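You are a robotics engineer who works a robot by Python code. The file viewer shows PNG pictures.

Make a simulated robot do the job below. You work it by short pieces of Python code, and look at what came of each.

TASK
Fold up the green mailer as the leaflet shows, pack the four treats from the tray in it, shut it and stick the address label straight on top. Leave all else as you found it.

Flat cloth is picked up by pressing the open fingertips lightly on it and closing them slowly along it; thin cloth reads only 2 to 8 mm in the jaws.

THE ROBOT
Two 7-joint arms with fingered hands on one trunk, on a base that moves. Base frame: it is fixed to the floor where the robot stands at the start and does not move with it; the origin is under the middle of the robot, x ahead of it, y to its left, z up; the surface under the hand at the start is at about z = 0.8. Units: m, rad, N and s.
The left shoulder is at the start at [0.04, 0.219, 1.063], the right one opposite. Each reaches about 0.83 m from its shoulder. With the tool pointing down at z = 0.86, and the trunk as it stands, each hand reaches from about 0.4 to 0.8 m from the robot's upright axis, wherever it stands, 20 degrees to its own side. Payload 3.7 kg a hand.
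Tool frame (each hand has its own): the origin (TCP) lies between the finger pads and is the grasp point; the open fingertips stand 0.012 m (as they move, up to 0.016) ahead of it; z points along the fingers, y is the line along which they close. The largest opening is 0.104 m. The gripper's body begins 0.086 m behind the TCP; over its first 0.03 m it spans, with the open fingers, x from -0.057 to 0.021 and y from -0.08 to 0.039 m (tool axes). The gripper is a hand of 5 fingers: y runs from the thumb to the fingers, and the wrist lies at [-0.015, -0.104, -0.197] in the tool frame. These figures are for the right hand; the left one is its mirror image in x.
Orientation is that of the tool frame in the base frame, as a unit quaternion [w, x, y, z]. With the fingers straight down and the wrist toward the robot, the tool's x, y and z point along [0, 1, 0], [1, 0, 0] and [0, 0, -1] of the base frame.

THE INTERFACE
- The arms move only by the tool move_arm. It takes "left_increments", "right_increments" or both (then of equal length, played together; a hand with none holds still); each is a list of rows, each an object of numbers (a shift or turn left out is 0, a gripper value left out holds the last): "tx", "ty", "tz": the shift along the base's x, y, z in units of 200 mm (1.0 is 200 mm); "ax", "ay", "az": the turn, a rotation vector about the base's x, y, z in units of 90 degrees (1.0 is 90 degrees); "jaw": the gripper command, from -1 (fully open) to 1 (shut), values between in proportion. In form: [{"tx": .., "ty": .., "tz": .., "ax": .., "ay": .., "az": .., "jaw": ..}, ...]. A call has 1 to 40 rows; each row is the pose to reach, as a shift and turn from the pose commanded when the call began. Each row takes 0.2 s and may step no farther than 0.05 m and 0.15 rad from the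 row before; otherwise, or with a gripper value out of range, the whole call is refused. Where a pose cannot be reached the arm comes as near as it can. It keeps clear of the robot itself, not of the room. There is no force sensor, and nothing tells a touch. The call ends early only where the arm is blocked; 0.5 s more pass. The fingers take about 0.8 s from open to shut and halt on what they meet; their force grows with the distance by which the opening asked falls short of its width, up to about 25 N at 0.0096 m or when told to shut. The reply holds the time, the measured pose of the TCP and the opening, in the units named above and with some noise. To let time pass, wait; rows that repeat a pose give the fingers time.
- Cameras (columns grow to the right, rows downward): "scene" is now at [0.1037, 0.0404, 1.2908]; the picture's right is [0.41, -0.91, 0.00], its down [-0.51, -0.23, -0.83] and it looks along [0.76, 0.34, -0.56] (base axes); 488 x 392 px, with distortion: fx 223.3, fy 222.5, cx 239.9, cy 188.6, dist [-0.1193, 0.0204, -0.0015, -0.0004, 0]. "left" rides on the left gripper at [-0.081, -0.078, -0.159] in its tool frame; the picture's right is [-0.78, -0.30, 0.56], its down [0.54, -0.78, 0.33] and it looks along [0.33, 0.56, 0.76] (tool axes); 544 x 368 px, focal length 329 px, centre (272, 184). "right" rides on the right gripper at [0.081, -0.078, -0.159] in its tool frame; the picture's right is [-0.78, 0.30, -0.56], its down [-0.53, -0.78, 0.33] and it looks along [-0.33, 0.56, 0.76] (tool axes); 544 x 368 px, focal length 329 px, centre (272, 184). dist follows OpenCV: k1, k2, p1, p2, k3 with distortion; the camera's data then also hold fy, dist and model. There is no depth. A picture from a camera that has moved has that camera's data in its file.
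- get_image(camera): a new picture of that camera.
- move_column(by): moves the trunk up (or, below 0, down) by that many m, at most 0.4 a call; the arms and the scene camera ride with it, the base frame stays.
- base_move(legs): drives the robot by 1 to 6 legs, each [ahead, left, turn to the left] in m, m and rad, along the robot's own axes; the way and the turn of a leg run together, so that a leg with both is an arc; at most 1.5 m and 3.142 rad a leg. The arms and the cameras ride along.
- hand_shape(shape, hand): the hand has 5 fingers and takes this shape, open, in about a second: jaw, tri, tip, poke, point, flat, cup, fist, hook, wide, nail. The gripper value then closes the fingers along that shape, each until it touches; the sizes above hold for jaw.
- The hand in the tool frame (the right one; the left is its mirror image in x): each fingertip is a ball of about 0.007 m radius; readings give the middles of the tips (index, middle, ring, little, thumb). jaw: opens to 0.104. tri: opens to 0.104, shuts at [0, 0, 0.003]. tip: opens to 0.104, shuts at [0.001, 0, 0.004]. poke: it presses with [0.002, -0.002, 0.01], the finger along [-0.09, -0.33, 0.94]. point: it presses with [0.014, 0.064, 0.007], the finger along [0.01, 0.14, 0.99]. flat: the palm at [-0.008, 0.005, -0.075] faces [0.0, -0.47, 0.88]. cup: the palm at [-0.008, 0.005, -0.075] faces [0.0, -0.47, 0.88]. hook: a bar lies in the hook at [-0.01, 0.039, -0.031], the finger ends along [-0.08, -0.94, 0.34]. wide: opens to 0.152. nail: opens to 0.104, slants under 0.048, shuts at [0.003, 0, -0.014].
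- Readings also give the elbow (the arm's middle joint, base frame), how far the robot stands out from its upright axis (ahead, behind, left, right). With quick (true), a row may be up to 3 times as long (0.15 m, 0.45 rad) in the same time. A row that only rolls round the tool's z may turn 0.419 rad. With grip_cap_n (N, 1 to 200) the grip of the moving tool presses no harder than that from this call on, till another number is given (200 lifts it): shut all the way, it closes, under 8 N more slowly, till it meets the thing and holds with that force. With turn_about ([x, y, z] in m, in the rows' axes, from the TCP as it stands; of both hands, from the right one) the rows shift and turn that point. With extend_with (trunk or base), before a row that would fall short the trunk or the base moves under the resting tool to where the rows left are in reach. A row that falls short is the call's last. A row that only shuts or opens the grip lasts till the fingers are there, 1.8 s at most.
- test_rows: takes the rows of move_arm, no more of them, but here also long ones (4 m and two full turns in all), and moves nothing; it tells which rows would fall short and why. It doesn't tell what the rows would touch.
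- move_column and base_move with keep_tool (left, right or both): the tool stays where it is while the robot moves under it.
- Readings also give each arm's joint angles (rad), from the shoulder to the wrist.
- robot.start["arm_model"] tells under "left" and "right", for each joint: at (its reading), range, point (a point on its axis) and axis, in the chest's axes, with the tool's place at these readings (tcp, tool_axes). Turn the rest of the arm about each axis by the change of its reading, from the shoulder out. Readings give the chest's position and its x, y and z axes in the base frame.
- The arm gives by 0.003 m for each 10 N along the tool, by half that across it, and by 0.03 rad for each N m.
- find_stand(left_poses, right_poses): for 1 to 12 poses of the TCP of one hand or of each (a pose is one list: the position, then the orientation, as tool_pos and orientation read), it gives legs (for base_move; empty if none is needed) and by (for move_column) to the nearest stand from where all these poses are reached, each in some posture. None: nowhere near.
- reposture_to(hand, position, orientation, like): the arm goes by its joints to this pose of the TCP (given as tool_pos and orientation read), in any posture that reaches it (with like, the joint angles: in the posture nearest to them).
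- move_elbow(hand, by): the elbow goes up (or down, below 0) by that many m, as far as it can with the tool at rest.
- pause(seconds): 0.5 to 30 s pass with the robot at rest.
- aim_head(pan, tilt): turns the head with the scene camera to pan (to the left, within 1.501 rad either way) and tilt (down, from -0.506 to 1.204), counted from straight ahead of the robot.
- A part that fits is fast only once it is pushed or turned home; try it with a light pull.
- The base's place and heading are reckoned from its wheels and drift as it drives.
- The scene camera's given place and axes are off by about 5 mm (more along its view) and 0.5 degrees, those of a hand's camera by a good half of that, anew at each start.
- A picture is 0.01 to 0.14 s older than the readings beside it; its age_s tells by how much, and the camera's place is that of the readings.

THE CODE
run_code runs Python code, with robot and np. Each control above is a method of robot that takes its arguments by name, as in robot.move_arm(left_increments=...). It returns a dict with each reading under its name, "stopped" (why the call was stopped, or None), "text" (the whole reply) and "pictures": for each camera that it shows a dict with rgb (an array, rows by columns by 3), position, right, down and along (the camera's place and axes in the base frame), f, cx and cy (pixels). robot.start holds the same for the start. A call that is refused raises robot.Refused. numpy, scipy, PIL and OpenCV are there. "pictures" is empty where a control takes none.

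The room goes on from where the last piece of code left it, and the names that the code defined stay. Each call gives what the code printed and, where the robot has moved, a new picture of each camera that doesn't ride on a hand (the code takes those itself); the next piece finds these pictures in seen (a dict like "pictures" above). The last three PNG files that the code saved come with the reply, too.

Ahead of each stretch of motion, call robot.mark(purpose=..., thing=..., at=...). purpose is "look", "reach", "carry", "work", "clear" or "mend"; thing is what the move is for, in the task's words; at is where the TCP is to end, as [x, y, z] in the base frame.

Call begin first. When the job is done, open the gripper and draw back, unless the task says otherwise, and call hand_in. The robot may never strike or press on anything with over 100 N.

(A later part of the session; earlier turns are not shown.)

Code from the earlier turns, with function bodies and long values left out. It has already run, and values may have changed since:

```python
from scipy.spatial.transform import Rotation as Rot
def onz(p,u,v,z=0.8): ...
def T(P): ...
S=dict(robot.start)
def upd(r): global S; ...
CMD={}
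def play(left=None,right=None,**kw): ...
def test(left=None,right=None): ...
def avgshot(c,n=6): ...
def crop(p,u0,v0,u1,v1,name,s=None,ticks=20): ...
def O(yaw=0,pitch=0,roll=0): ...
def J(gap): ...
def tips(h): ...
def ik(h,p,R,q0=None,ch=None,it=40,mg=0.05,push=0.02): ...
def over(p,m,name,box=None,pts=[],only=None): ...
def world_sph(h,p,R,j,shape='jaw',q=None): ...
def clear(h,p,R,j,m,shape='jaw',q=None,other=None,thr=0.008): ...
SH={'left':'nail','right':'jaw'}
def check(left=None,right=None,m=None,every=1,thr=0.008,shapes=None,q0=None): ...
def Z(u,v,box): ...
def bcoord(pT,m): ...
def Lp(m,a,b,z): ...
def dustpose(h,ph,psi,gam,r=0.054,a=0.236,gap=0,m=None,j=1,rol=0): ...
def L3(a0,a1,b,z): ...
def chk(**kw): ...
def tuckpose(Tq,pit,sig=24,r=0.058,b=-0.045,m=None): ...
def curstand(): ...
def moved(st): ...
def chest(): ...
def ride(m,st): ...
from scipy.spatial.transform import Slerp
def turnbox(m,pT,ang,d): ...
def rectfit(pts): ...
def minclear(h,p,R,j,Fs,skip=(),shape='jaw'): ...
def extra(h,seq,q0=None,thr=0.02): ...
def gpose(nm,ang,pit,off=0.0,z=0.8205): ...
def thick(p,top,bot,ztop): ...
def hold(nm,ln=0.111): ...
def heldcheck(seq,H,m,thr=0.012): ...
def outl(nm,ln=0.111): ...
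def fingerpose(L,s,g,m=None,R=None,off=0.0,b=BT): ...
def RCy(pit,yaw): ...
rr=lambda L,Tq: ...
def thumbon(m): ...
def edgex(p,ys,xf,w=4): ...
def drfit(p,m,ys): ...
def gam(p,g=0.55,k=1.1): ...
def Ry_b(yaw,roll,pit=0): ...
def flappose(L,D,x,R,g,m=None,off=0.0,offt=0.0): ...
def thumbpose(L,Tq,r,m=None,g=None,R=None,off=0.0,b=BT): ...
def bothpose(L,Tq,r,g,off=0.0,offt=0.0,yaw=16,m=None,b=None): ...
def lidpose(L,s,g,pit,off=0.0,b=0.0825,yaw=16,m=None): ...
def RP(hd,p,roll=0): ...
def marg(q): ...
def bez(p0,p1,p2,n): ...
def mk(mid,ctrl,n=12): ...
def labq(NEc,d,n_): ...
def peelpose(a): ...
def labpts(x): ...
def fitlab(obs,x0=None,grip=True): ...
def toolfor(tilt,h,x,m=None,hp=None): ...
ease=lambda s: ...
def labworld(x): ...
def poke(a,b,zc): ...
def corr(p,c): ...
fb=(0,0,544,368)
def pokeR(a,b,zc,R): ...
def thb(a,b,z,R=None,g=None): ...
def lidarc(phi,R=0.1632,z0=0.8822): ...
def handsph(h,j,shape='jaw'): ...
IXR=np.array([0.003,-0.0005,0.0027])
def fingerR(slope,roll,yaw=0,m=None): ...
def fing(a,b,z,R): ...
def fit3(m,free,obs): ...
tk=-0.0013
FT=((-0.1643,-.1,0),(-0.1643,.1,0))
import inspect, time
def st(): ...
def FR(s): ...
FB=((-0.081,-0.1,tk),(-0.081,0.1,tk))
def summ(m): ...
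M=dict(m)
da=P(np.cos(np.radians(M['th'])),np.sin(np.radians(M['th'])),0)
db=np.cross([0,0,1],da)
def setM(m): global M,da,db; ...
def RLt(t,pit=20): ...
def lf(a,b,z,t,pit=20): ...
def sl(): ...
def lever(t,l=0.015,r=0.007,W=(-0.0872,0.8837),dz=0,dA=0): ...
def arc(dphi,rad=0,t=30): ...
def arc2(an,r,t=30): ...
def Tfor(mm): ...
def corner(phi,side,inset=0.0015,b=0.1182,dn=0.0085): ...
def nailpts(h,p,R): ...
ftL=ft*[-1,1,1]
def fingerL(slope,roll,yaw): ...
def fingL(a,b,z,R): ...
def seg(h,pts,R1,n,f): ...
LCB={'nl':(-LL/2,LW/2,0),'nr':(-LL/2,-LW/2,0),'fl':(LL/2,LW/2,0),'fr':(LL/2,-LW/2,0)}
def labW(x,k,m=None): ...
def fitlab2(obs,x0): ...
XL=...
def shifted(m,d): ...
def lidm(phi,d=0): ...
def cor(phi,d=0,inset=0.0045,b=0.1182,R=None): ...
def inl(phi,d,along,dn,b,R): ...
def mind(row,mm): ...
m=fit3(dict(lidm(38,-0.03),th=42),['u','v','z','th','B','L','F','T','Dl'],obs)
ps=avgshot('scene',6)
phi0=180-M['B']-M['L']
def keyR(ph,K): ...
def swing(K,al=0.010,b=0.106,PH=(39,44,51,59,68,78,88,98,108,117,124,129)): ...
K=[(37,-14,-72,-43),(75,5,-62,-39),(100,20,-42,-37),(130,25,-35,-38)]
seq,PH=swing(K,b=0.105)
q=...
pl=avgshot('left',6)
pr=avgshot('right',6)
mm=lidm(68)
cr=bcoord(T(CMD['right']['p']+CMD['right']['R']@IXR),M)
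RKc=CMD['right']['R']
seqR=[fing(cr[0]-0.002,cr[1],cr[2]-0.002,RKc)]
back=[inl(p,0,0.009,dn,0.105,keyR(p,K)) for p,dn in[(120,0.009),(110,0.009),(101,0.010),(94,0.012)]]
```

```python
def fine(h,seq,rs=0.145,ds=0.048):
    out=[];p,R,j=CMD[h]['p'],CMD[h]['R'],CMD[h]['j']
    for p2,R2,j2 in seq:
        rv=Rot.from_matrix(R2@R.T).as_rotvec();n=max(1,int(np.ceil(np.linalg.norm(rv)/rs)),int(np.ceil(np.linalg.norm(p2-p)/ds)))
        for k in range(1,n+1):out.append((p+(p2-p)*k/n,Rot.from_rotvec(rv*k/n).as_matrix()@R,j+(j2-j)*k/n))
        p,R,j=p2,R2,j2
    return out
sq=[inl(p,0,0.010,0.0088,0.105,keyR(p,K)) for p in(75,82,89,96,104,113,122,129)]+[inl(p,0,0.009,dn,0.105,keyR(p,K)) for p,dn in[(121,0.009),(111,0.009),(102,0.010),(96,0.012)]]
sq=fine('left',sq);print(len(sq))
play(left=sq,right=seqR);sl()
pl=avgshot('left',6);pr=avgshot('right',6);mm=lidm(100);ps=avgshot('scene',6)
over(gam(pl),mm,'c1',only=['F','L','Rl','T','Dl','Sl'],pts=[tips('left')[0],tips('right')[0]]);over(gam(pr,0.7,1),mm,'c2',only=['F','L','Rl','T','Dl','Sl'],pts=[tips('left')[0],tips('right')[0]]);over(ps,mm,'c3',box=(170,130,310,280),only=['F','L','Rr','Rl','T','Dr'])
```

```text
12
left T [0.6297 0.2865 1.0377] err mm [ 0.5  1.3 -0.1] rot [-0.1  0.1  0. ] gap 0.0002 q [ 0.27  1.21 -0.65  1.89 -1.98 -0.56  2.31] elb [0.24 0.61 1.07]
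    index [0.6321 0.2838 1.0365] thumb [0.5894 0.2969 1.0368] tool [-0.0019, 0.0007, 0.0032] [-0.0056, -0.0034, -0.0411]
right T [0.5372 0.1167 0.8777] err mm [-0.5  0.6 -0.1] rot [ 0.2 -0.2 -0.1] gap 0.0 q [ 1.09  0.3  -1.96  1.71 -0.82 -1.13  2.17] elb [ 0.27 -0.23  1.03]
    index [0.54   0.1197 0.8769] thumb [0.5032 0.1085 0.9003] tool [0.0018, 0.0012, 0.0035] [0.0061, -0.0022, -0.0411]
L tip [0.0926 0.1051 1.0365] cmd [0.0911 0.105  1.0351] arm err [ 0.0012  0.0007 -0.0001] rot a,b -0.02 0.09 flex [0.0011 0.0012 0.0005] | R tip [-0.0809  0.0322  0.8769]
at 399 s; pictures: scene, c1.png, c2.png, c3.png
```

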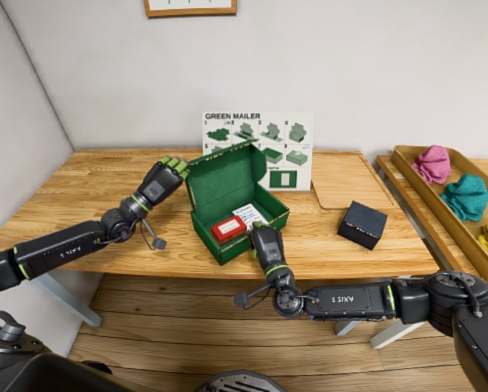

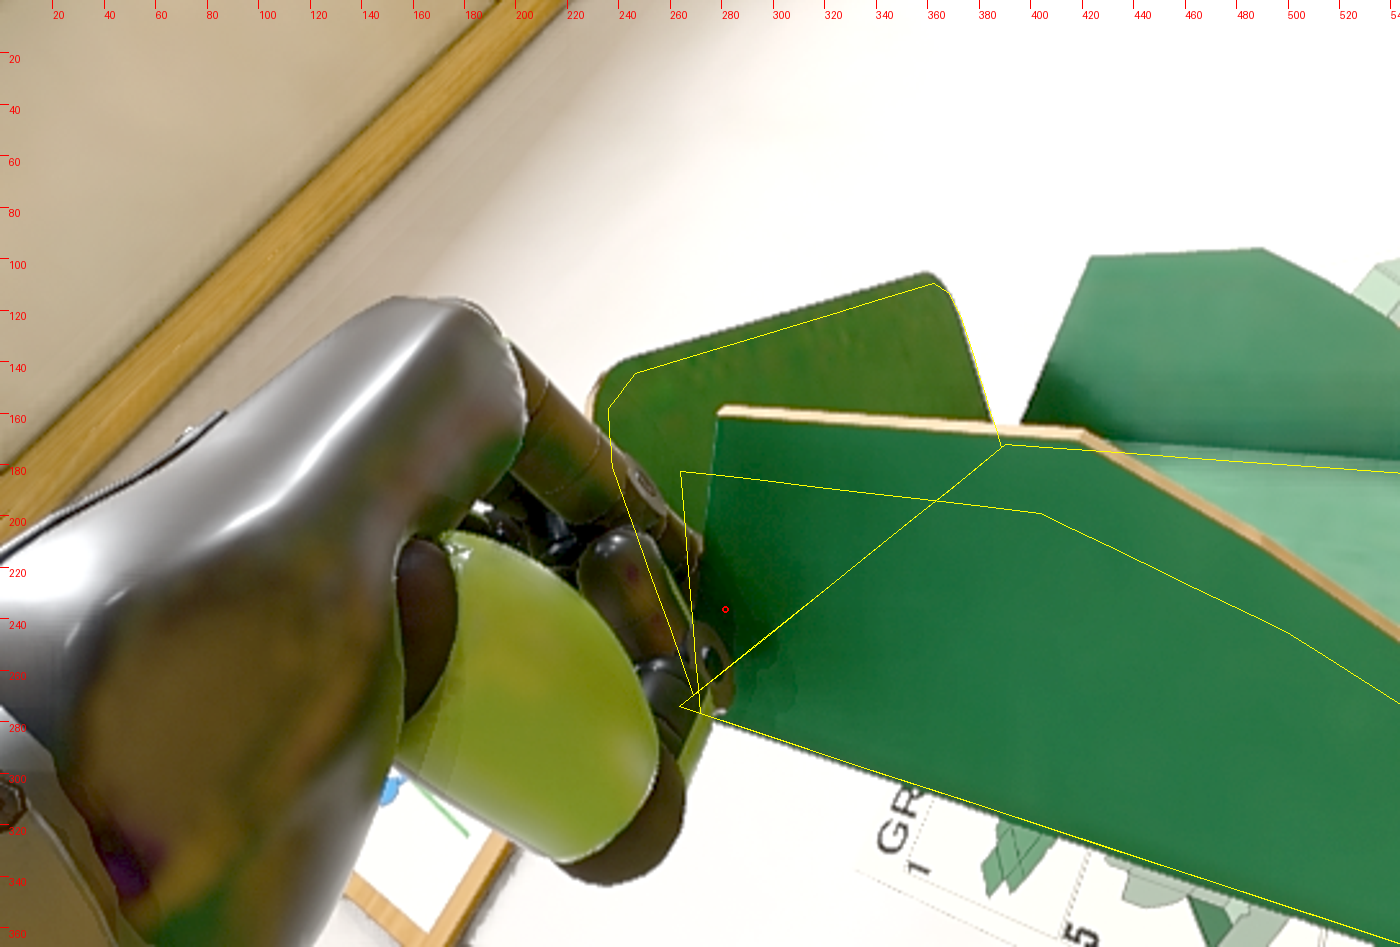

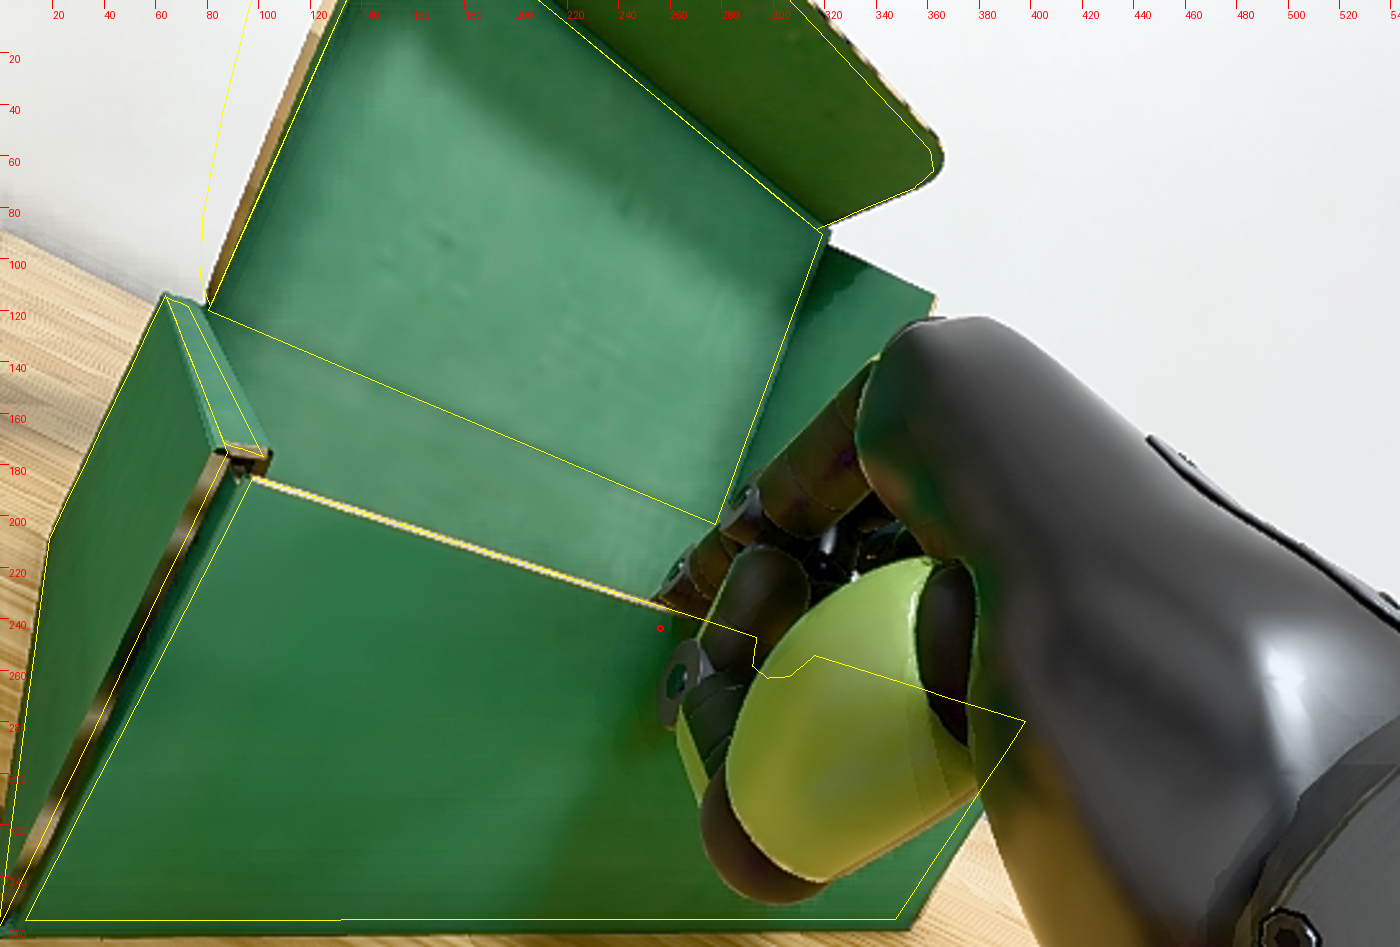

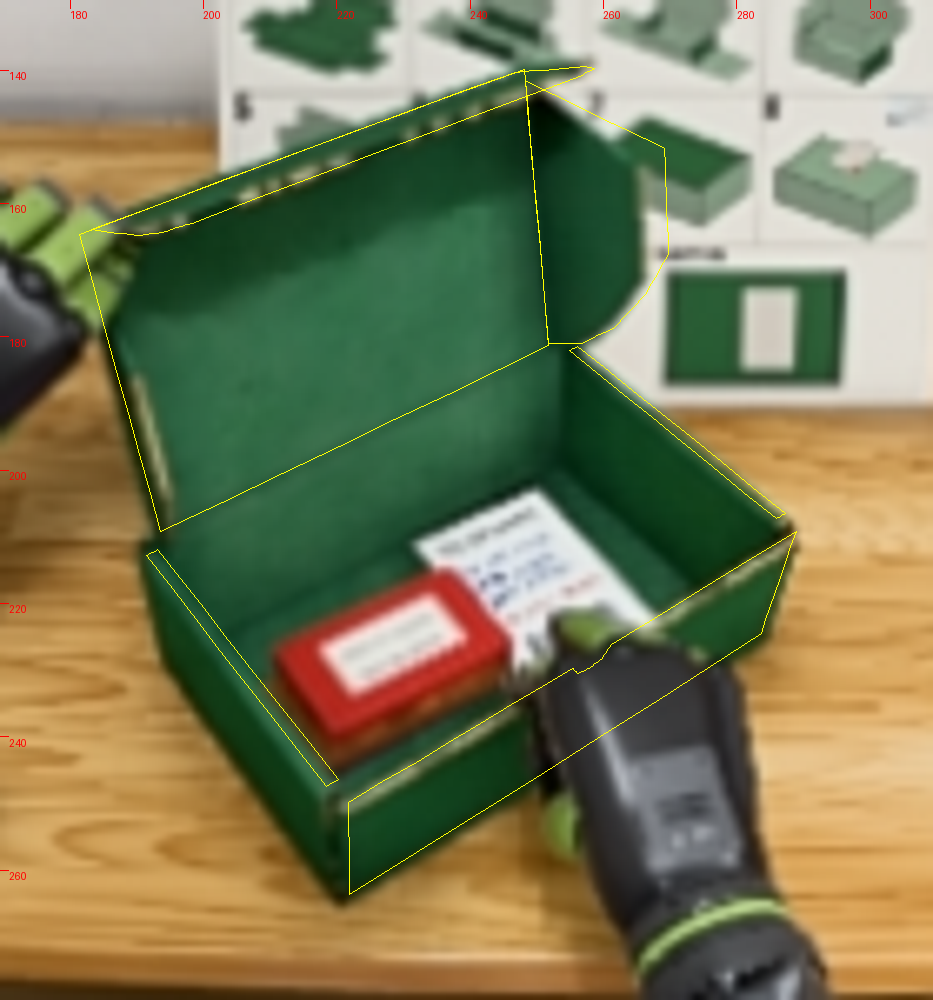

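```python
def lidm(phi,d=0):return dict(shifted(M,d),L=180-M['B']-phi,Dl=84,Dr=84)
MO=lidm(100)
Rg=O(M['th']-90+0,0,0);pg=Lp(M,-0.044,-0.041,0.8175+0.005)
R0=CMD['left']['R'];p0=CMD['left']['p'];fd=R0@ftL
print('turn',np.degrees(Rot.from_matrix(Rg@R0.T).magnitude()))
out=[(p0-fd*0.015-da*0.006,R0,-1.0),(p0-fd*0.04-da*0.012,R0,-1.0)]
print(bcoord(T(out[-1][0]),M));check(left=out,m=MO,thr=0.004)
for rl in(0,6,12):
    R=Rot.from_rotvec(db*np.radians(-rl)).as_matrix()@Rg
    q,e=ik('left',pg,R,np.array([0.9,0.9,-1.05,2.0,1.0,-1.0,0.35]));print(rl,np.round(q,2),e,clear('left',pg,R,J(0.094),MO,'jaw',q,None,0.012))
```

```text
turn 82.90191462210036
[0.0489 0.1311 1.0499]
l 1 [0.582 0.277 1.05 ]  [ 0.09  1.32 -0.56  2.08 -1.8  -0.62  2.11] 
0 [ 0.98  0.52 -1.15  1.41  0.98 -0.93  0.13] 7.88794177957371e-05 base:ix 9,mi 9,th 9 | table:ix 11,mi 11,th 11
6 [ 0.97  0.51 -1.17  1.47  0.83 -0.97  0.2 ] 3.991380539438223e-05 base:ix 9,th 9,mi 10 | table:ix 11,th 12
12 [ 0.97  0.5  -1.2   1.51  0.69 -1.    0.26] 2.4760557336212903e-05 base:ix 8,th 9,mi 12 | F:ix_ 10,th_ 11 | table:ix 10,th 12
at 399 s; pictures: none, as the robot has not moved
```

```python
R0=np.array([[0,1,0],[1,0,0],[0,0,-1.]]);print(np.allclose(O(M['th']-90,0,0),Rg))
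Rc=CMD['left']['R'];pc=CMD['left']['p']
Rg=O(M['th']-90+4,0,0)
def tcpL(a,b,z,R):return (Lp(M,a,b,z),R,-1.0)
def tcpR(a,b,z,R):return (Lp(M,a,b,z),R,-1.0)
def seg2(Ra,pts,Rb,n,f,j=None):
    sp=Slerp([0,1],Rot.from_matrix([Ra,Rb]));pts=np.array(pts);out=[]
    from scipy.interpolate import make_interp_spline
    d=np.r_[0,np.cumsum(np.linalg.norm(np.diff(pts,axis=0),axis=1))];d/=d[-1];sp3=make_interp_spline(d,pts,k=min(2,len(pts)-1))
    for i in range(1,n+1):
        s=i/n;s2=s*s*(3-2*s)*0.3+0.7*s;r=f(*sp3(s2),sp(s).as_matrix())
        if j is not None:r=(r[0],r[1],float(np.interp(s,np.linspace(0,1,len(j)),j)))
        out.append(r)
    return out
x=bcoord(T(out[-1][0]),M)
seqL=out+seg2(Rc,[x,(-0.015,0.135,1.025),(-0.055,0.085,0.985),(-0.056,0.0,0.955),(-0.050,-0.035,0.935)],Rg,11,tcpL)
cr=bcoord(T(CMD['right']['p']+CMD['right']['R']@IXR),M)
RW=fingerR(68,8,-6)
seqR=[fing(cr[0]+0.005,cr[1],cr[2]+0.008,RKc),fing(cr[0]-0.002,cr[1]-0.005,cr[2]+0.026,RKc)]+seg2(RKc,[(cr[0]-0.002,cr[1]-0.005,cr[2]+0.026),(-0.125,-0.04,0.92),(-0.135,-0.15,0.93)],RW,7,fing)
Q=check(left=seqL,right=seqR,m=MO,thr=0.008);extra('right',seqR)
print(clear('left',*seqL[-1],MO,'jaw',Q['left'],world_sph('right',*seqR[-1],'poke',Q['right']),0.02))
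print(clear('left',pg,Rg,J(0.094),MO,'jaw',Q['left'],world_sph('right',*seqR[-1],'poke',Q['right']),0.02))
r=test(left=seqL,right=seqR)
```

```text
True
l 0 [0.61  0.281 1.042]   Dl:ix 5,ix_ 6
r 0 [0.542 0.119 0.886]   F:ix_ 2,ix 4
l 4 [0.529 0.242 1.026]  [ 0.12  1.4  -0.57  2.41 -0.74 -0.52  1.31] 
l 5 [0.522 0.221 1.011]  [ 0.32  1.32 -0.71  2.44 -0.31 -0.59  0.95] 
l 6 [0.523 0.195 0.995]  [ 0.52  1.19 -0.84  2.43  0.01 -0.72  0.71] 
r 8 [ 0.61  -0.061  0.932]  [ 1.33  0.73 -1.78  1.6  -0.92 -0.24  2.46] 
l 12 [0.606 0.086 0.935]  [ 1.11  0.56 -1.05  1.61  1.   -1.2   0.3 ] 

base:ix 9,mi 9,th 9,ri 13 | Ir:mi_ 18,ix 19 | table:ix 11,mi 11,th 11,ri 15
every row is in reach
left fingertips at the last pose, as now bent (base frame): [[0.552, 0.26, 0.932], [0.554, 0.272, 0.982], [0.559, 0.287, 0.99], [0.564, 0.298, 0.997], [0.547, 0.258, 0.976]]
right fingertips at the last pose, as now bent (base frame): [[0.6, 0.126, 0.93], [0.585, 0.089, 0.962], [0.591, 0.072, 0.964], [0.595, 0.059, 0.967], [0.577, 0.103, 0.96]]
at 399 s; pictures: scene
```

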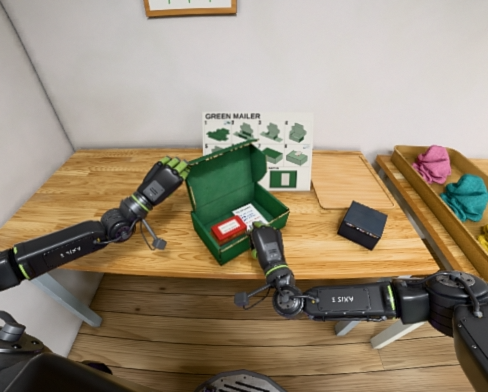

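```python
robot.mark(purpose='mend',thing='address label, to take it out of the mailer',at=[float(x) for x in pg])
play(left=fine('left',seqL),right=fine('right',seqR))
r=upd(robot.hand_shape(shape='tri',hand='left'));SH['left']='jaw';print(S['left_fingertips'],S['left_finger_gap'])
pl=avgshot('left',10);pr=avgshot('right',6);ps=avgshot('scene',6)
pts=[T(labW(XL,k)) for k in LCB]
over(gam(pl,0.8,1),MO,'c1',only=['F','Rl','Rr','base'],pts=pts+list(tips('left')));over(gam(pr,0.7,1),MO,'c2',only=['F','L','Rl','T','Rr','Dr'],pts=list(tips('left')))
```

```text
left T [0.6057 0.0878 0.9338] err mm [ 0.1  2.1 -1.2] rot [ 0.1  0.  -0.1] gap 0.0002 q [ 1.1   0.56 -1.05  1.61  1.   -1.2   0.29] elb [0.4  0.43 1.07]
    index [0.6047 0.086  0.9306] thumb [0.5993 0.0865 0.9749] tool [-0.0019, 0.0007, 0.0032] [-0.0056, -0.0034, -0.0411]
right T [ 0.6092 -0.0621  0.9304] err mm [-0.3 -1.2 -1.6] rot [ 0.2 -0.2 -0.1] gap 0.0 q [ 1.35  0.73 -1.83  1.6  -0.98 -0.27  2.54] elb [ 0.22 -0.34  1.12]
    index [ 0.6092 -0.0583  0.9284] thumb [ 0.5825 -0.0736  0.9602] tool [0.0031, -0.0003, 0.003] [0.0061, -0.0022, -0.0411]
[[-0.0067, 0.0504, 0.0054], [0.0085, 0.0555, 0.0036], [0.0256, -0.0065, -0.0553], [0.0368, -0.009, -0.0618], [-0.0015, -0.056, 0.0017]] 0.0959
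at 404 s; pictures: scene, c1.png, c2.png
```

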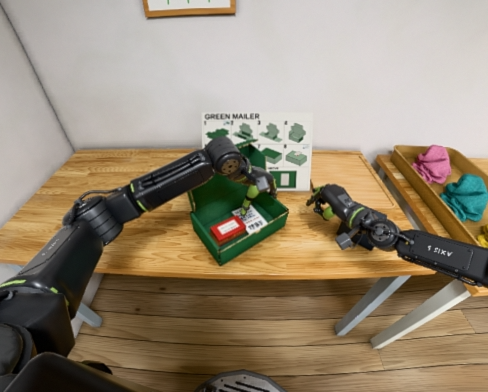

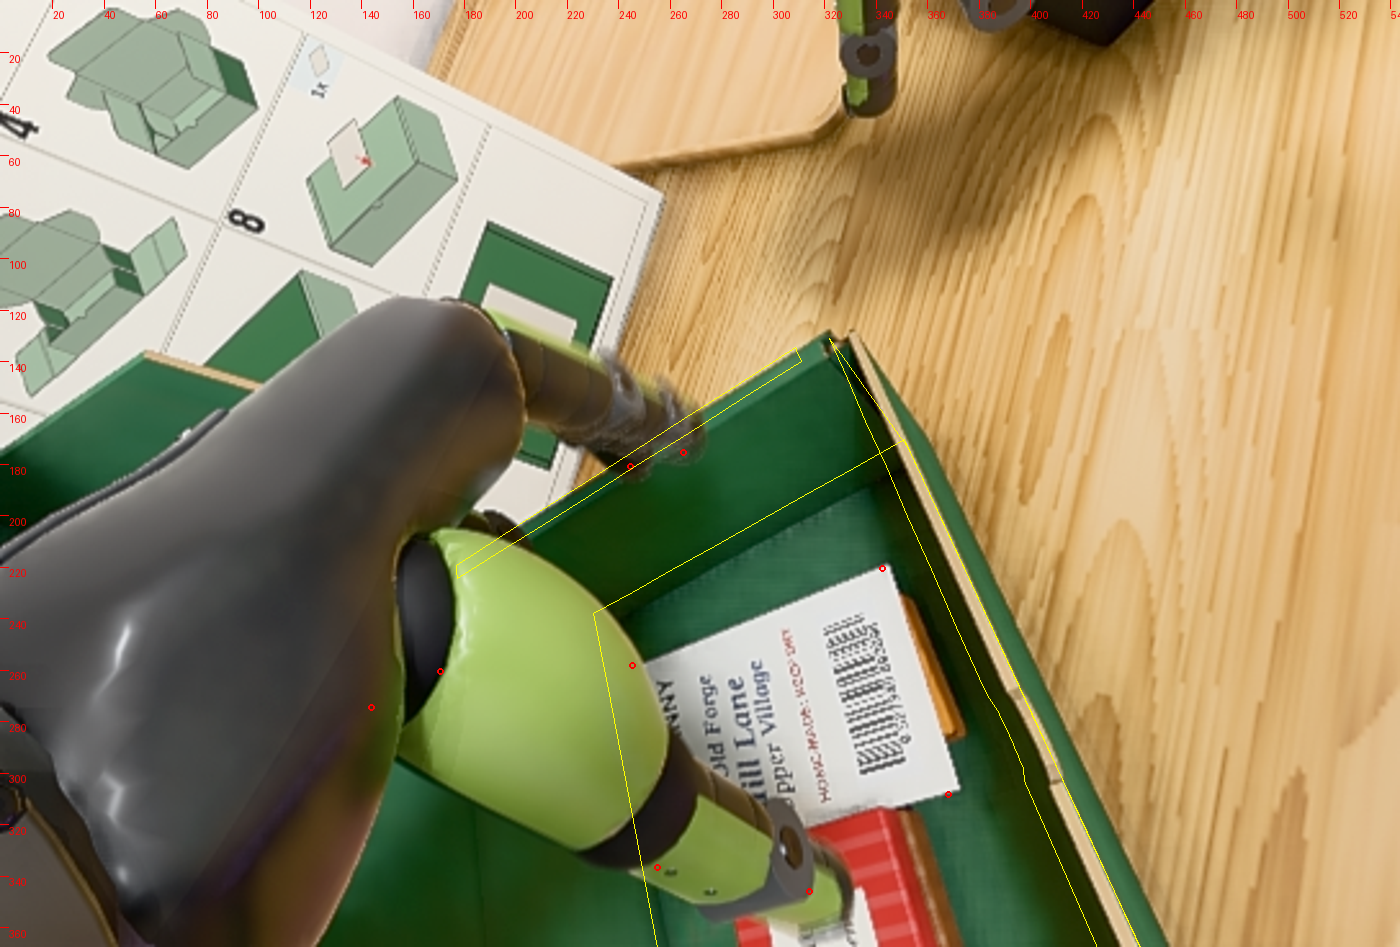

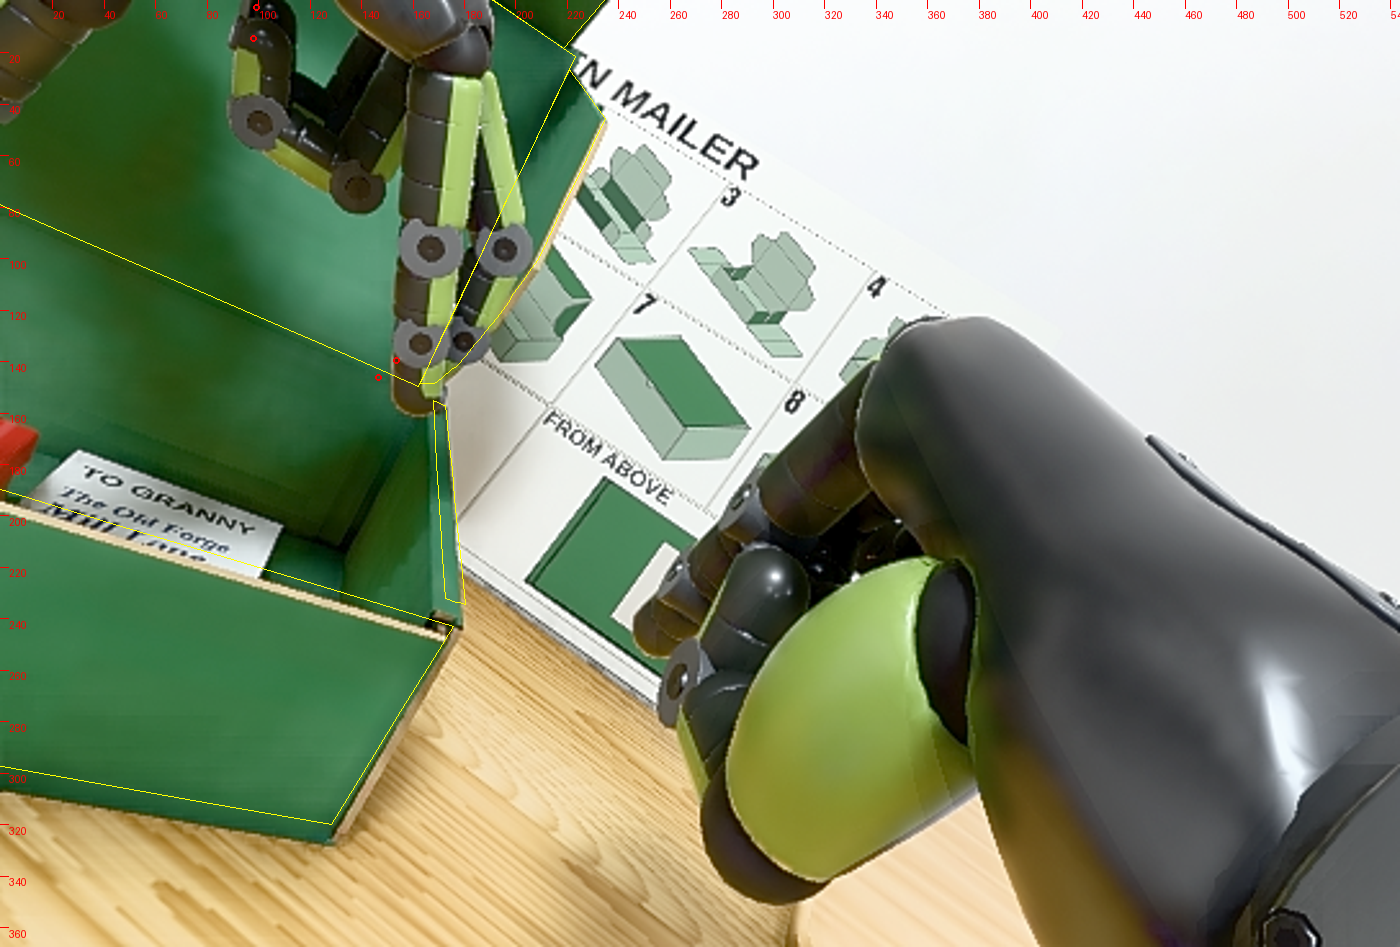

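```python
pl=avgshot('left',10);pr=avgshot('right',10);ps=avgshot('scene',8)
bJ=(240,205,400,368);bK=(0,150,130,240)
crop(pl,*bJ,'c1');crop(gam(pr,0.8,1),*bK,'c2');crop(gam(pl,0.8,1),0,0,544,368,'c3')
r=upd(robot.get_image('left')) if False else None
rr=robot.get_image(camera='left');print({k:rr[k] for k in rr if 'finger' in k})
```

```text
{}
at 408 s; pictures: c1.png, c2.png, c3.png
```

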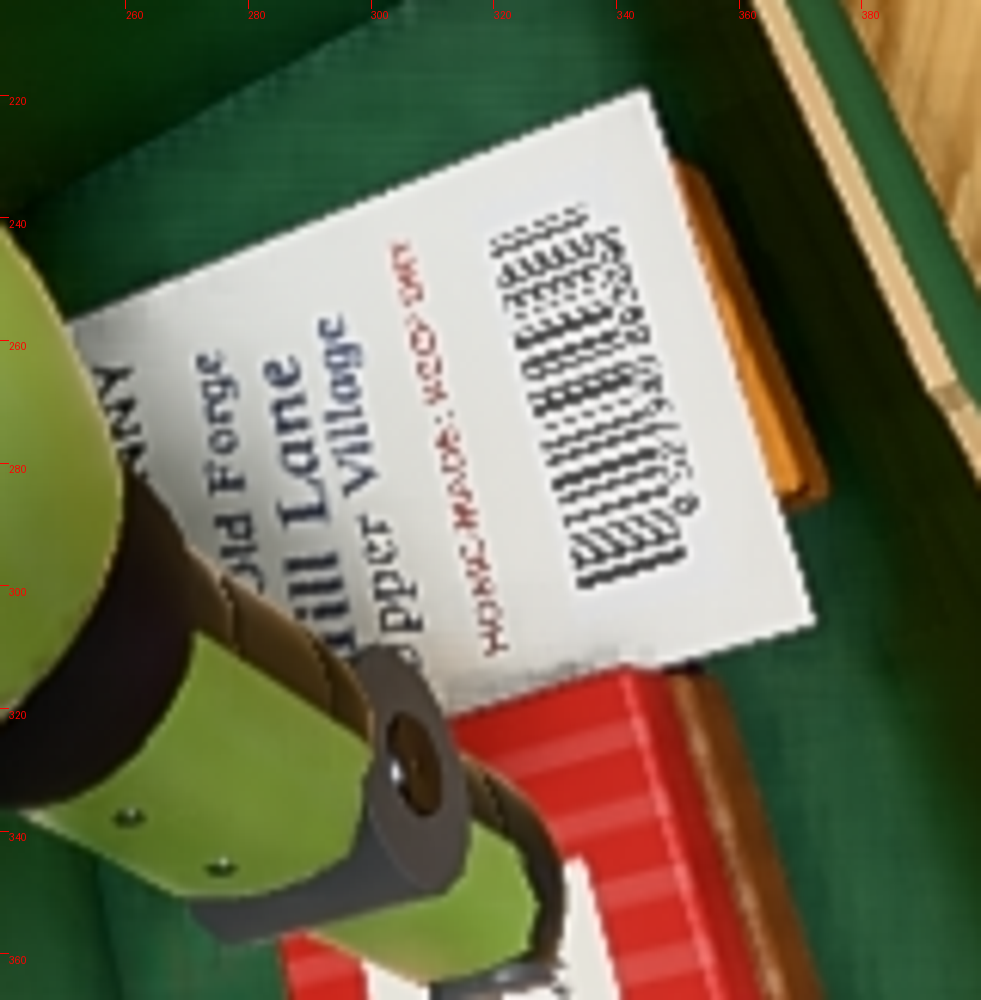

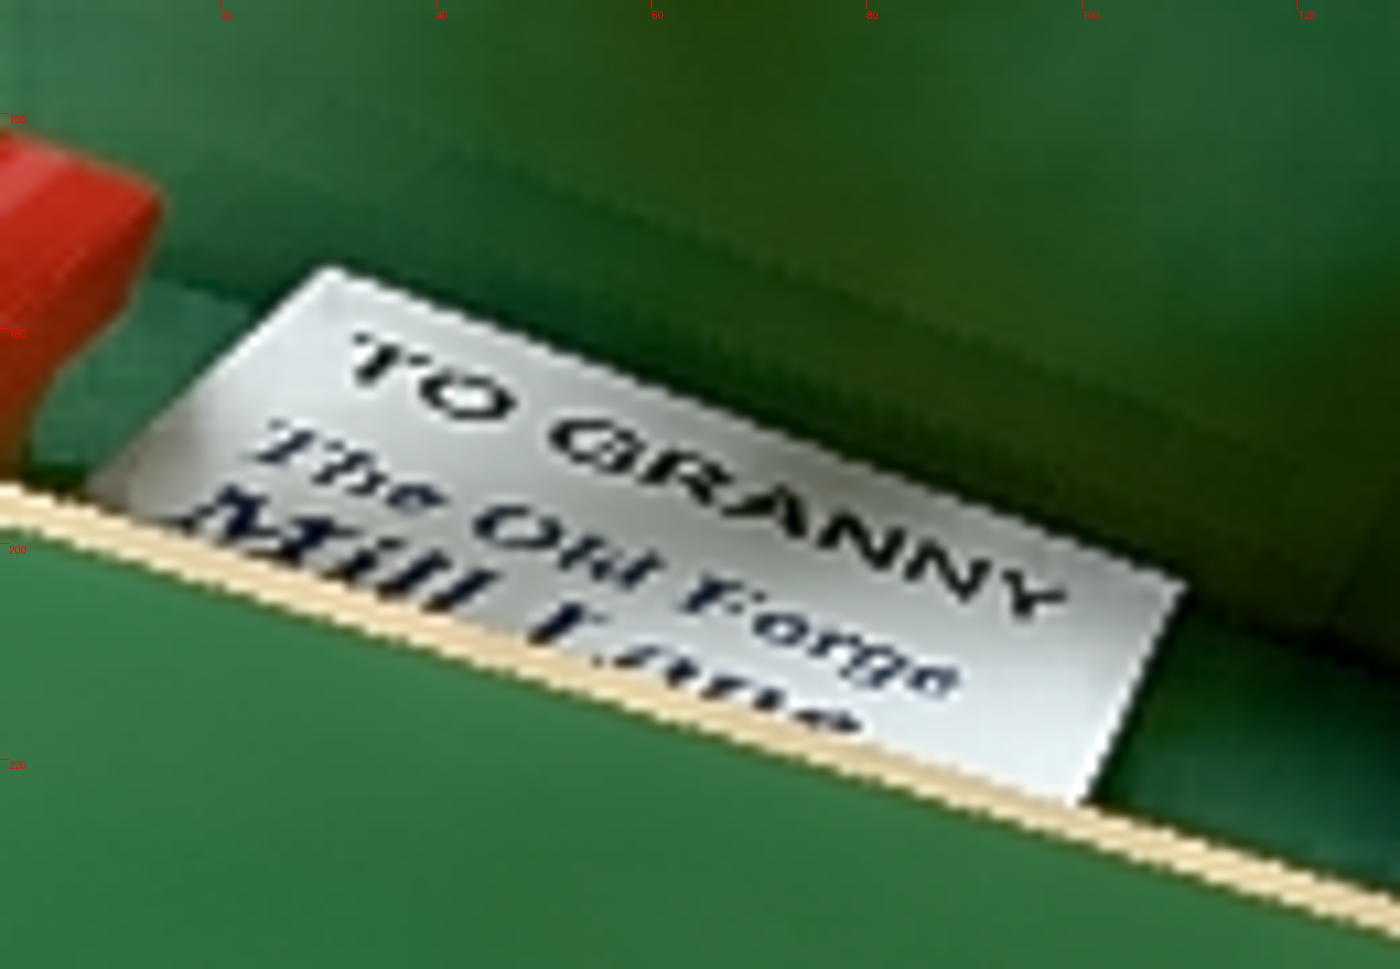

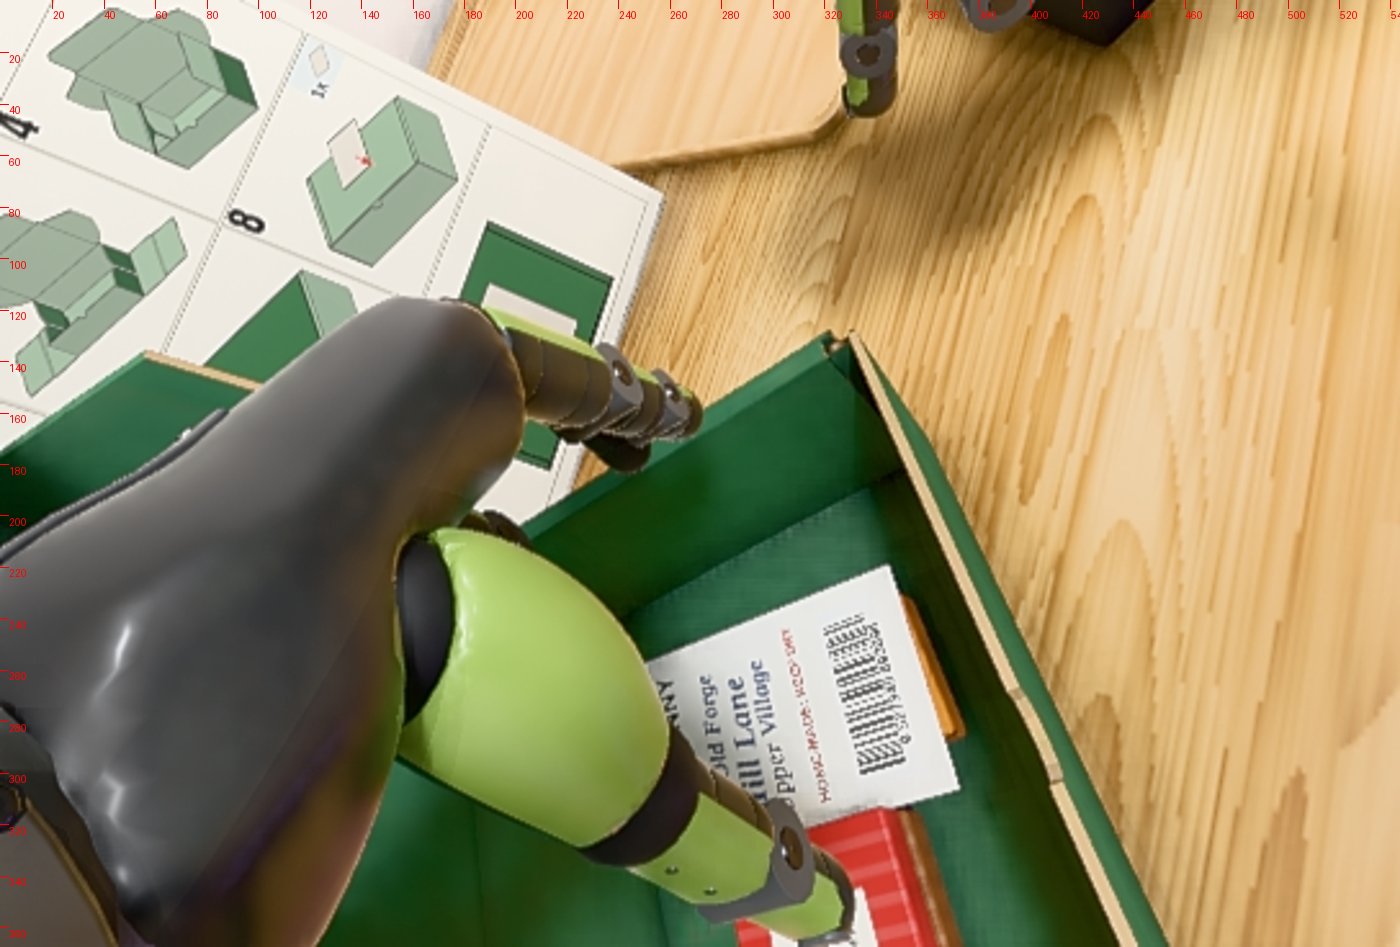

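```python
obs=[(pl,'F',(-0.1643,-0.1255,0),None,Z(852,333,fb)),(pl,'F',*FT,Z(1128,940,fb)),(pl,'F',(-0.1643,0.011,0),None,Z(1056,785,fb)),(pl,'F',(-0.1643,-0.011,0),None,Z(1014,690,fb)),(pl,'F',*FB,Z(1165,940,fb)),(pl,'F',*FB,Z(932,445,fb)),
(pl,'Rr',(-0.078,-0.2118,tk),(0.078,-0.2118,tk),Z(720,402,fb)),(pl,'Rr',(-0.078,-0.2118,tk),(0.078,-0.2118,tk),Z(570,493,fb)),
(pr,'F',(-0.1643,-0.1255,0),None,Z(446,637,fb)),(pr,'F',*FT,Z(5,505,fb)),(pr,'F',*FB,Z(10,795,fb)),(pr,'F',(-0.081,-0.1255,tk),None,Z(332,844,fb)),(pr,'Sr',(0.083,-0.2135,tk),None,Z(446,408,fb)),(pr,'Dr',(0.292,-0.19,0),None,Z(604,120,fb)),(pr,'Dr',(0.236,-0.19,0),None,Z(536,270,fb)),(pr,'L',(0.17,-0.1165,0),(0.32,-0.1165,0),Z(565,75,fb))]
m=fit3(MO,['u','v','z','th','B','L','F','Dr'],obs);setM(m);MO=dict(M);summ(M);print('phi',180-M['B']-M['L'])
obs=[(pl,'nl',Z(817,625,bJ)),(pl,'nr',Z(647,88,bJ)),(pl,'nrfr',Z(70,322,bJ)),(pl,'nlfl',Z(670,668,bJ)),(pr,'fl',Z(325,264,bK)),(pr,'fr',Z(1192,583,bK)),(pr,'nlfl',Z(100,470,bK)),(pr,'nrfr',Z(1083,800,bK))]
XL=fitlab2(obs,XL)
for nm,uv,zz in[('red near right top',(625,668),0.84),('red near edge',(715,990),0.84),('fudge near right top',(690,675),0.827),('fudge near edge',(790,990),0.827),('flapjack near left top',(803,487),0.8166)]:print(nm,bcoord(T(onz(pl,*Z(*uv,bJ),zz)),M).round(4))
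for k in('nl','nr'):print(k,'left cam only',bcoord(T(onz(pl,*Z(*{'nl':(817,625),'nr':(647,88)}[k],bJ),0.817)),M).round(4))
```

```text
{'u': 0.6174, 'v': 0.1417, 'z': 0.8008, 'th': 37.7792, 'B': 86.975, 'L': -5.4, 'F': 84.7083, 'Dr': 84.0274} [-0.8 -0.1 -0.2 -0.  -0.5 -0.6 -0.6  0.6 -0.6 -2.  -0.4  0.2  0.6  0.9 -0.5 -4.   0.2 -0.2 -0.8  0.7  0.6 -0.7 -0.7 -0.5]
lid edge [ 0.11   -0.      1.0418] wall [-0.0887 -0.      0.8837] hinge [ 0.0855 -0.      0.8852] R [-0.1288 -0.153   0.9286] L [-0.0455 -0.0864  0.9285]
phi 98.42492456776843
[ 0.0054 -0.0474  0.8174 -4.9558 -0.4232 -0.6876] [-0.2 -0.   0.3  0.3 -0.5 -0.6  0.1  0.4 -0.5 -0.3  0.3  0.2]
   nl [-0.048  -0.0046  0.8165]
   nr [-0.0546 -0.0803  0.8174]
   fl [ 0.0653 -0.0144  0.8173]
   fr [ 0.0588 -0.0901  0.8182]
red near right top [-0.0304 -0.004   0.84  ]
red near edge [-0.0281  0.0312  0.84  ]
fudge near right top [-0.0334 -0.0027  0.827 ]
fudge near edge [-0.0319  0.0332  0.827 ]
flapjack near left top [-0.0534 -0.0208  0.8166]
nl left cam only [-0.0483 -0.0044  0.817 ]
nr left cam only [-0.0544 -0.0808  0.817 ]
at 408 s; pictures: none, as the robot has not moved
```

```python
Rg=O(M['th']-90+1,0,0)
def gl(a,b,z,g,R=None):return (Lp(M,a,b,z),Rg if R is None else R,J(g))
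ga,gb=-0.0395,-0.0432
seqL=[gl(ga-0.006,gb-0.001,0.905,0.096),gl(ga-0.0055,gb-0.0015,0.87,0.091),gl(ga-0.005,gb-0.0015,0.842,0.090),gl(ga-0.0045,gb-0.0015,0.826,0.090),gl(ga-0.0012,gb-0.0015,0.8208,0.090)]
check(left=seqL,m=MO,thr=0.006)
robot.mark(purpose='mend',thing='address label, to take it out of the mailer',at=[float(x) for x in seqL[-1][0]])
play(left=seqL);print(np.round([bcoord(t,M) for t in tips('left')[[0,1,4]]],4),S['left_finger_gap'],S['left_fingertips'])
pl=avgshot('left',6);pts=[T(labW(XL,k)) for k in LCB]
over(gam(pl,0.8,1),MO,'c1',only=['F'],pts=pts+list(tips('left')[[0,1,4]]))
```

```text
l 4 [0.613 0.081 0.821]  [ 0.95  0.51 -1.12  1.43  0.94 -0.95  0.15] 
left T [0.6123 0.0801 0.819 ] err mm [-0.3 -1.3 -1.8] rot [ 0.  -0.1 -0. ] gap 0.0915 q [ 0.94  0.5  -1.1   1.42  0.93 -0.96  0.14] elb [0.39 0.41 1.02]
    index [0.6363 0.0374 0.8136] thumb [0.5791 0.1213 0.8156] tool [-0.0081, 0.0483, 0.0054] [-0.0002, -0.0529, 0.0033]
[[-0.049  -0.094   0.8136]
 [-0.0314 -0.0973  0.8153]
 [-0.0428  0.0073  0.8156]] 0.0915 [[-0.0081, 0.0483, 0.0054], [0.0094, 0.0519, 0.0038], [0.025, -0.0071, -0.0564], [0.0356, -0.008, -0.0618], [-0.0002, -0.0529, 0.0033]]
at 410 s; pictures: scene, c1.png
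```

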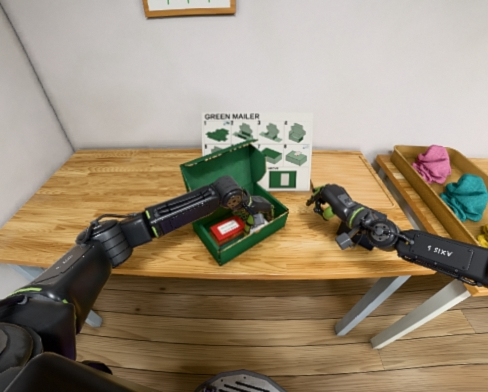

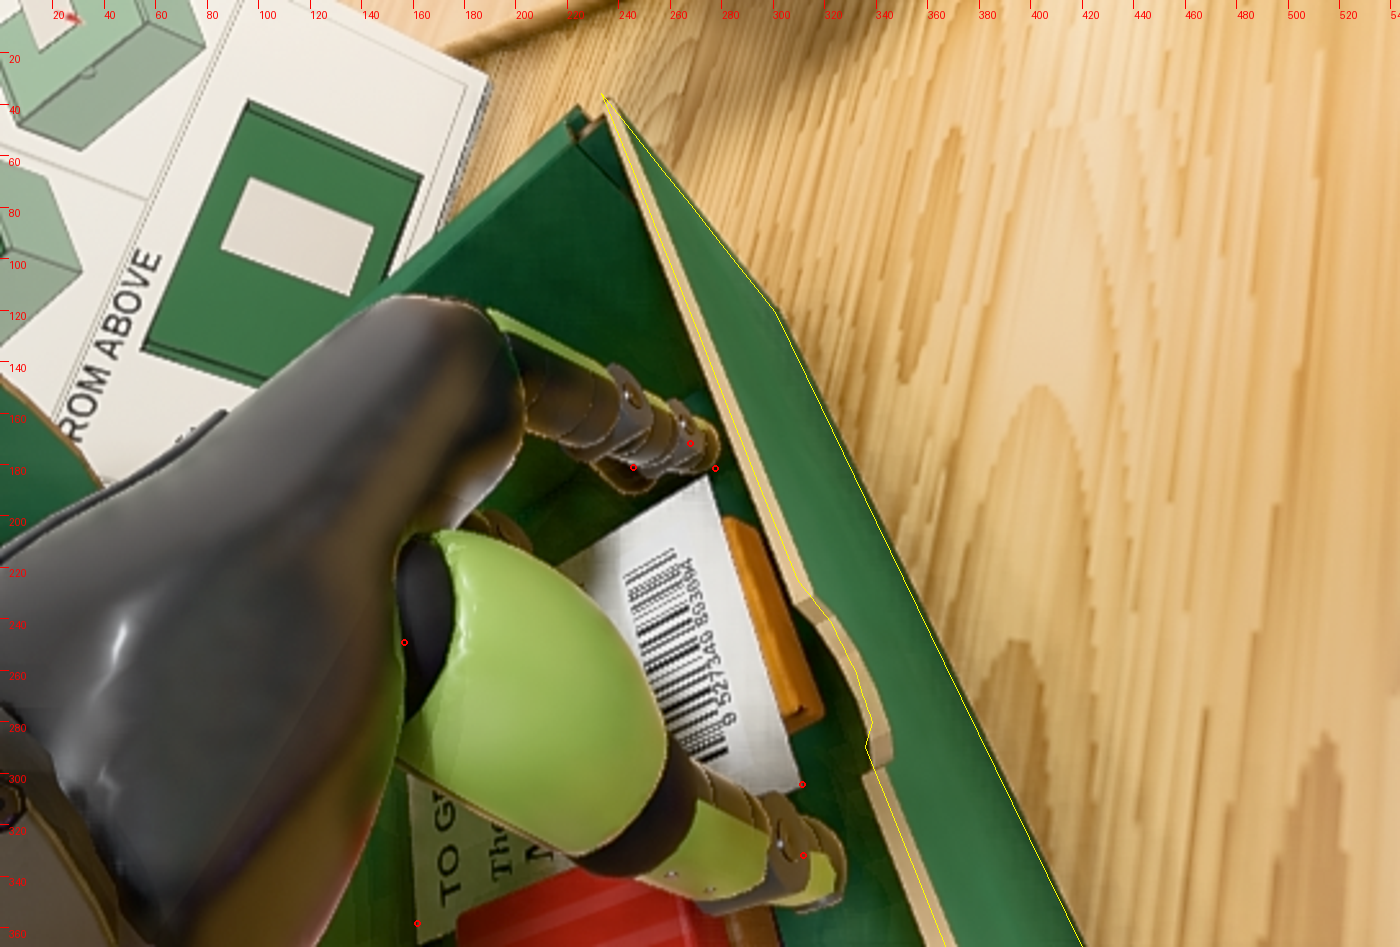

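```python
row=gl(ga+0.002,gb-0.0008,0.8213,0.086)
play(left=[row]);play(left=[(row[0],row[1],1.0)],grip_cap_n=3)
print(np.round([bcoord(t,M) for t in tips('left')[[0,1,4]]],4),S['left_finger_gap'],S['left_fingertips'])
pl=avgshot('left',6);pr=avgshot('right',4)
over(gam(pl,0.8,1),MO,'c1',only=['F'],pts=pts+list(tips('left')[[0,1,4]]))
```

```text
left T [0.6139 0.0824 0.8213] err mm [-0.8 -1.6  0. ] rot [-0.1 -0.  -0. ] gap 0.0886 q [ 0.94  0.5  -1.1   1.42  0.94 -0.96  0.13] elb [0.39 0.41 1.02]
    index [0.6365 0.0401 0.8157] thumb [0.581  0.1209 0.8177] tool [-0.0088, 0.0471, 0.0057] [-0.0015, -0.0506, 0.0035]
left T [0.6139 0.0825 0.8212] err mm [-0.8 -1.5 -0.1] rot [ 0.  0. -0.] gap 0.0843 q [ 0.94  0.5  -1.1   1.42  0.94 -0.96  0.13] elb [0.39 0.41 1.02]
    index [0.6397 0.0358 0.8158] thumb [0.5865 0.1173 0.8173] tool [-0.0091, 0.0525, 0.0054] [0.0004, -0.0443, 0.0039]
[[-0.0472 -0.0973  0.8158]
 [-0.0289 -0.0905  0.817 ]
 [-0.0394 -0.0004  0.8173]] 0.0843 [[-0.0091, 0.0525, 0.0054], [0.0094, 0.046, 0.0042], [0.0242, -0.006, -0.0603], [0.0369, -0.0073, -0.0657], [0.0004, -0.0443, 0.0039]]
at 412 s; pictures: scene, c1.png
```

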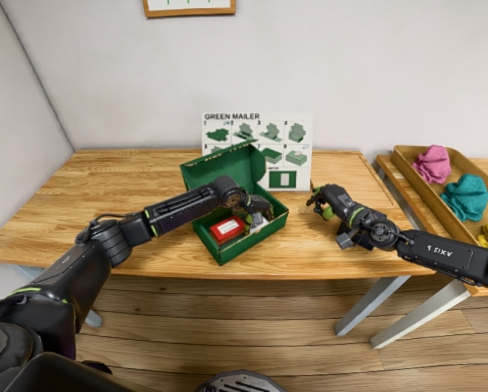

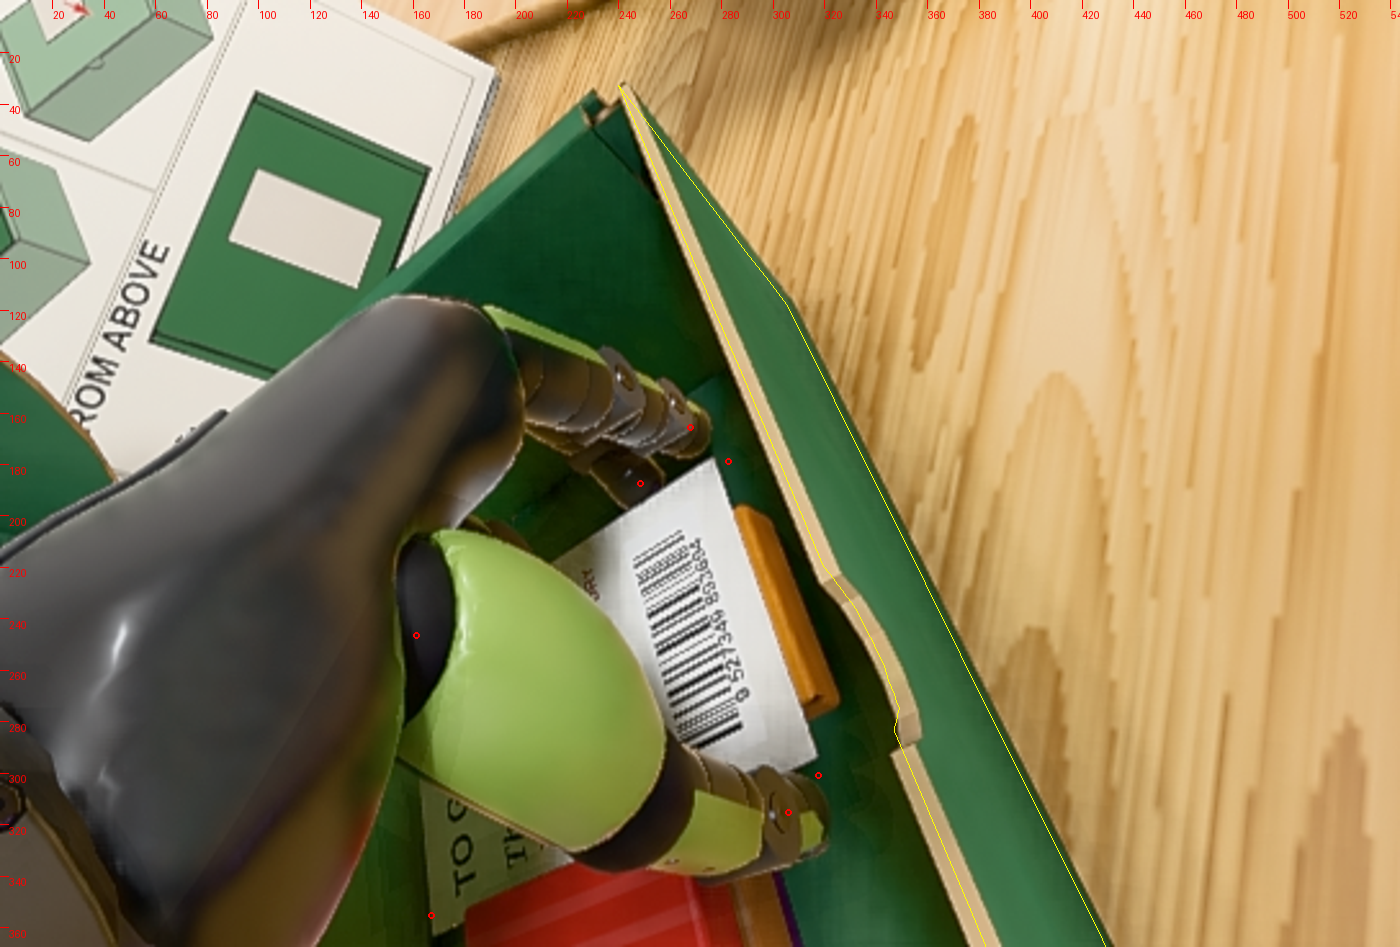

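```python
time.sleep(1.0)
pl=avgshot('left',6);bL=(200,130,350,360)
crop(gam(pl,0.6,1),*bL,'c1');rr=robot.get_image(camera='left');print(list(rr.keys()),rr['text'][:400])
```

```text
['stopped', 'text', 'taken', 'pictures'] taken
at 412 s; pictures: c1.png
```

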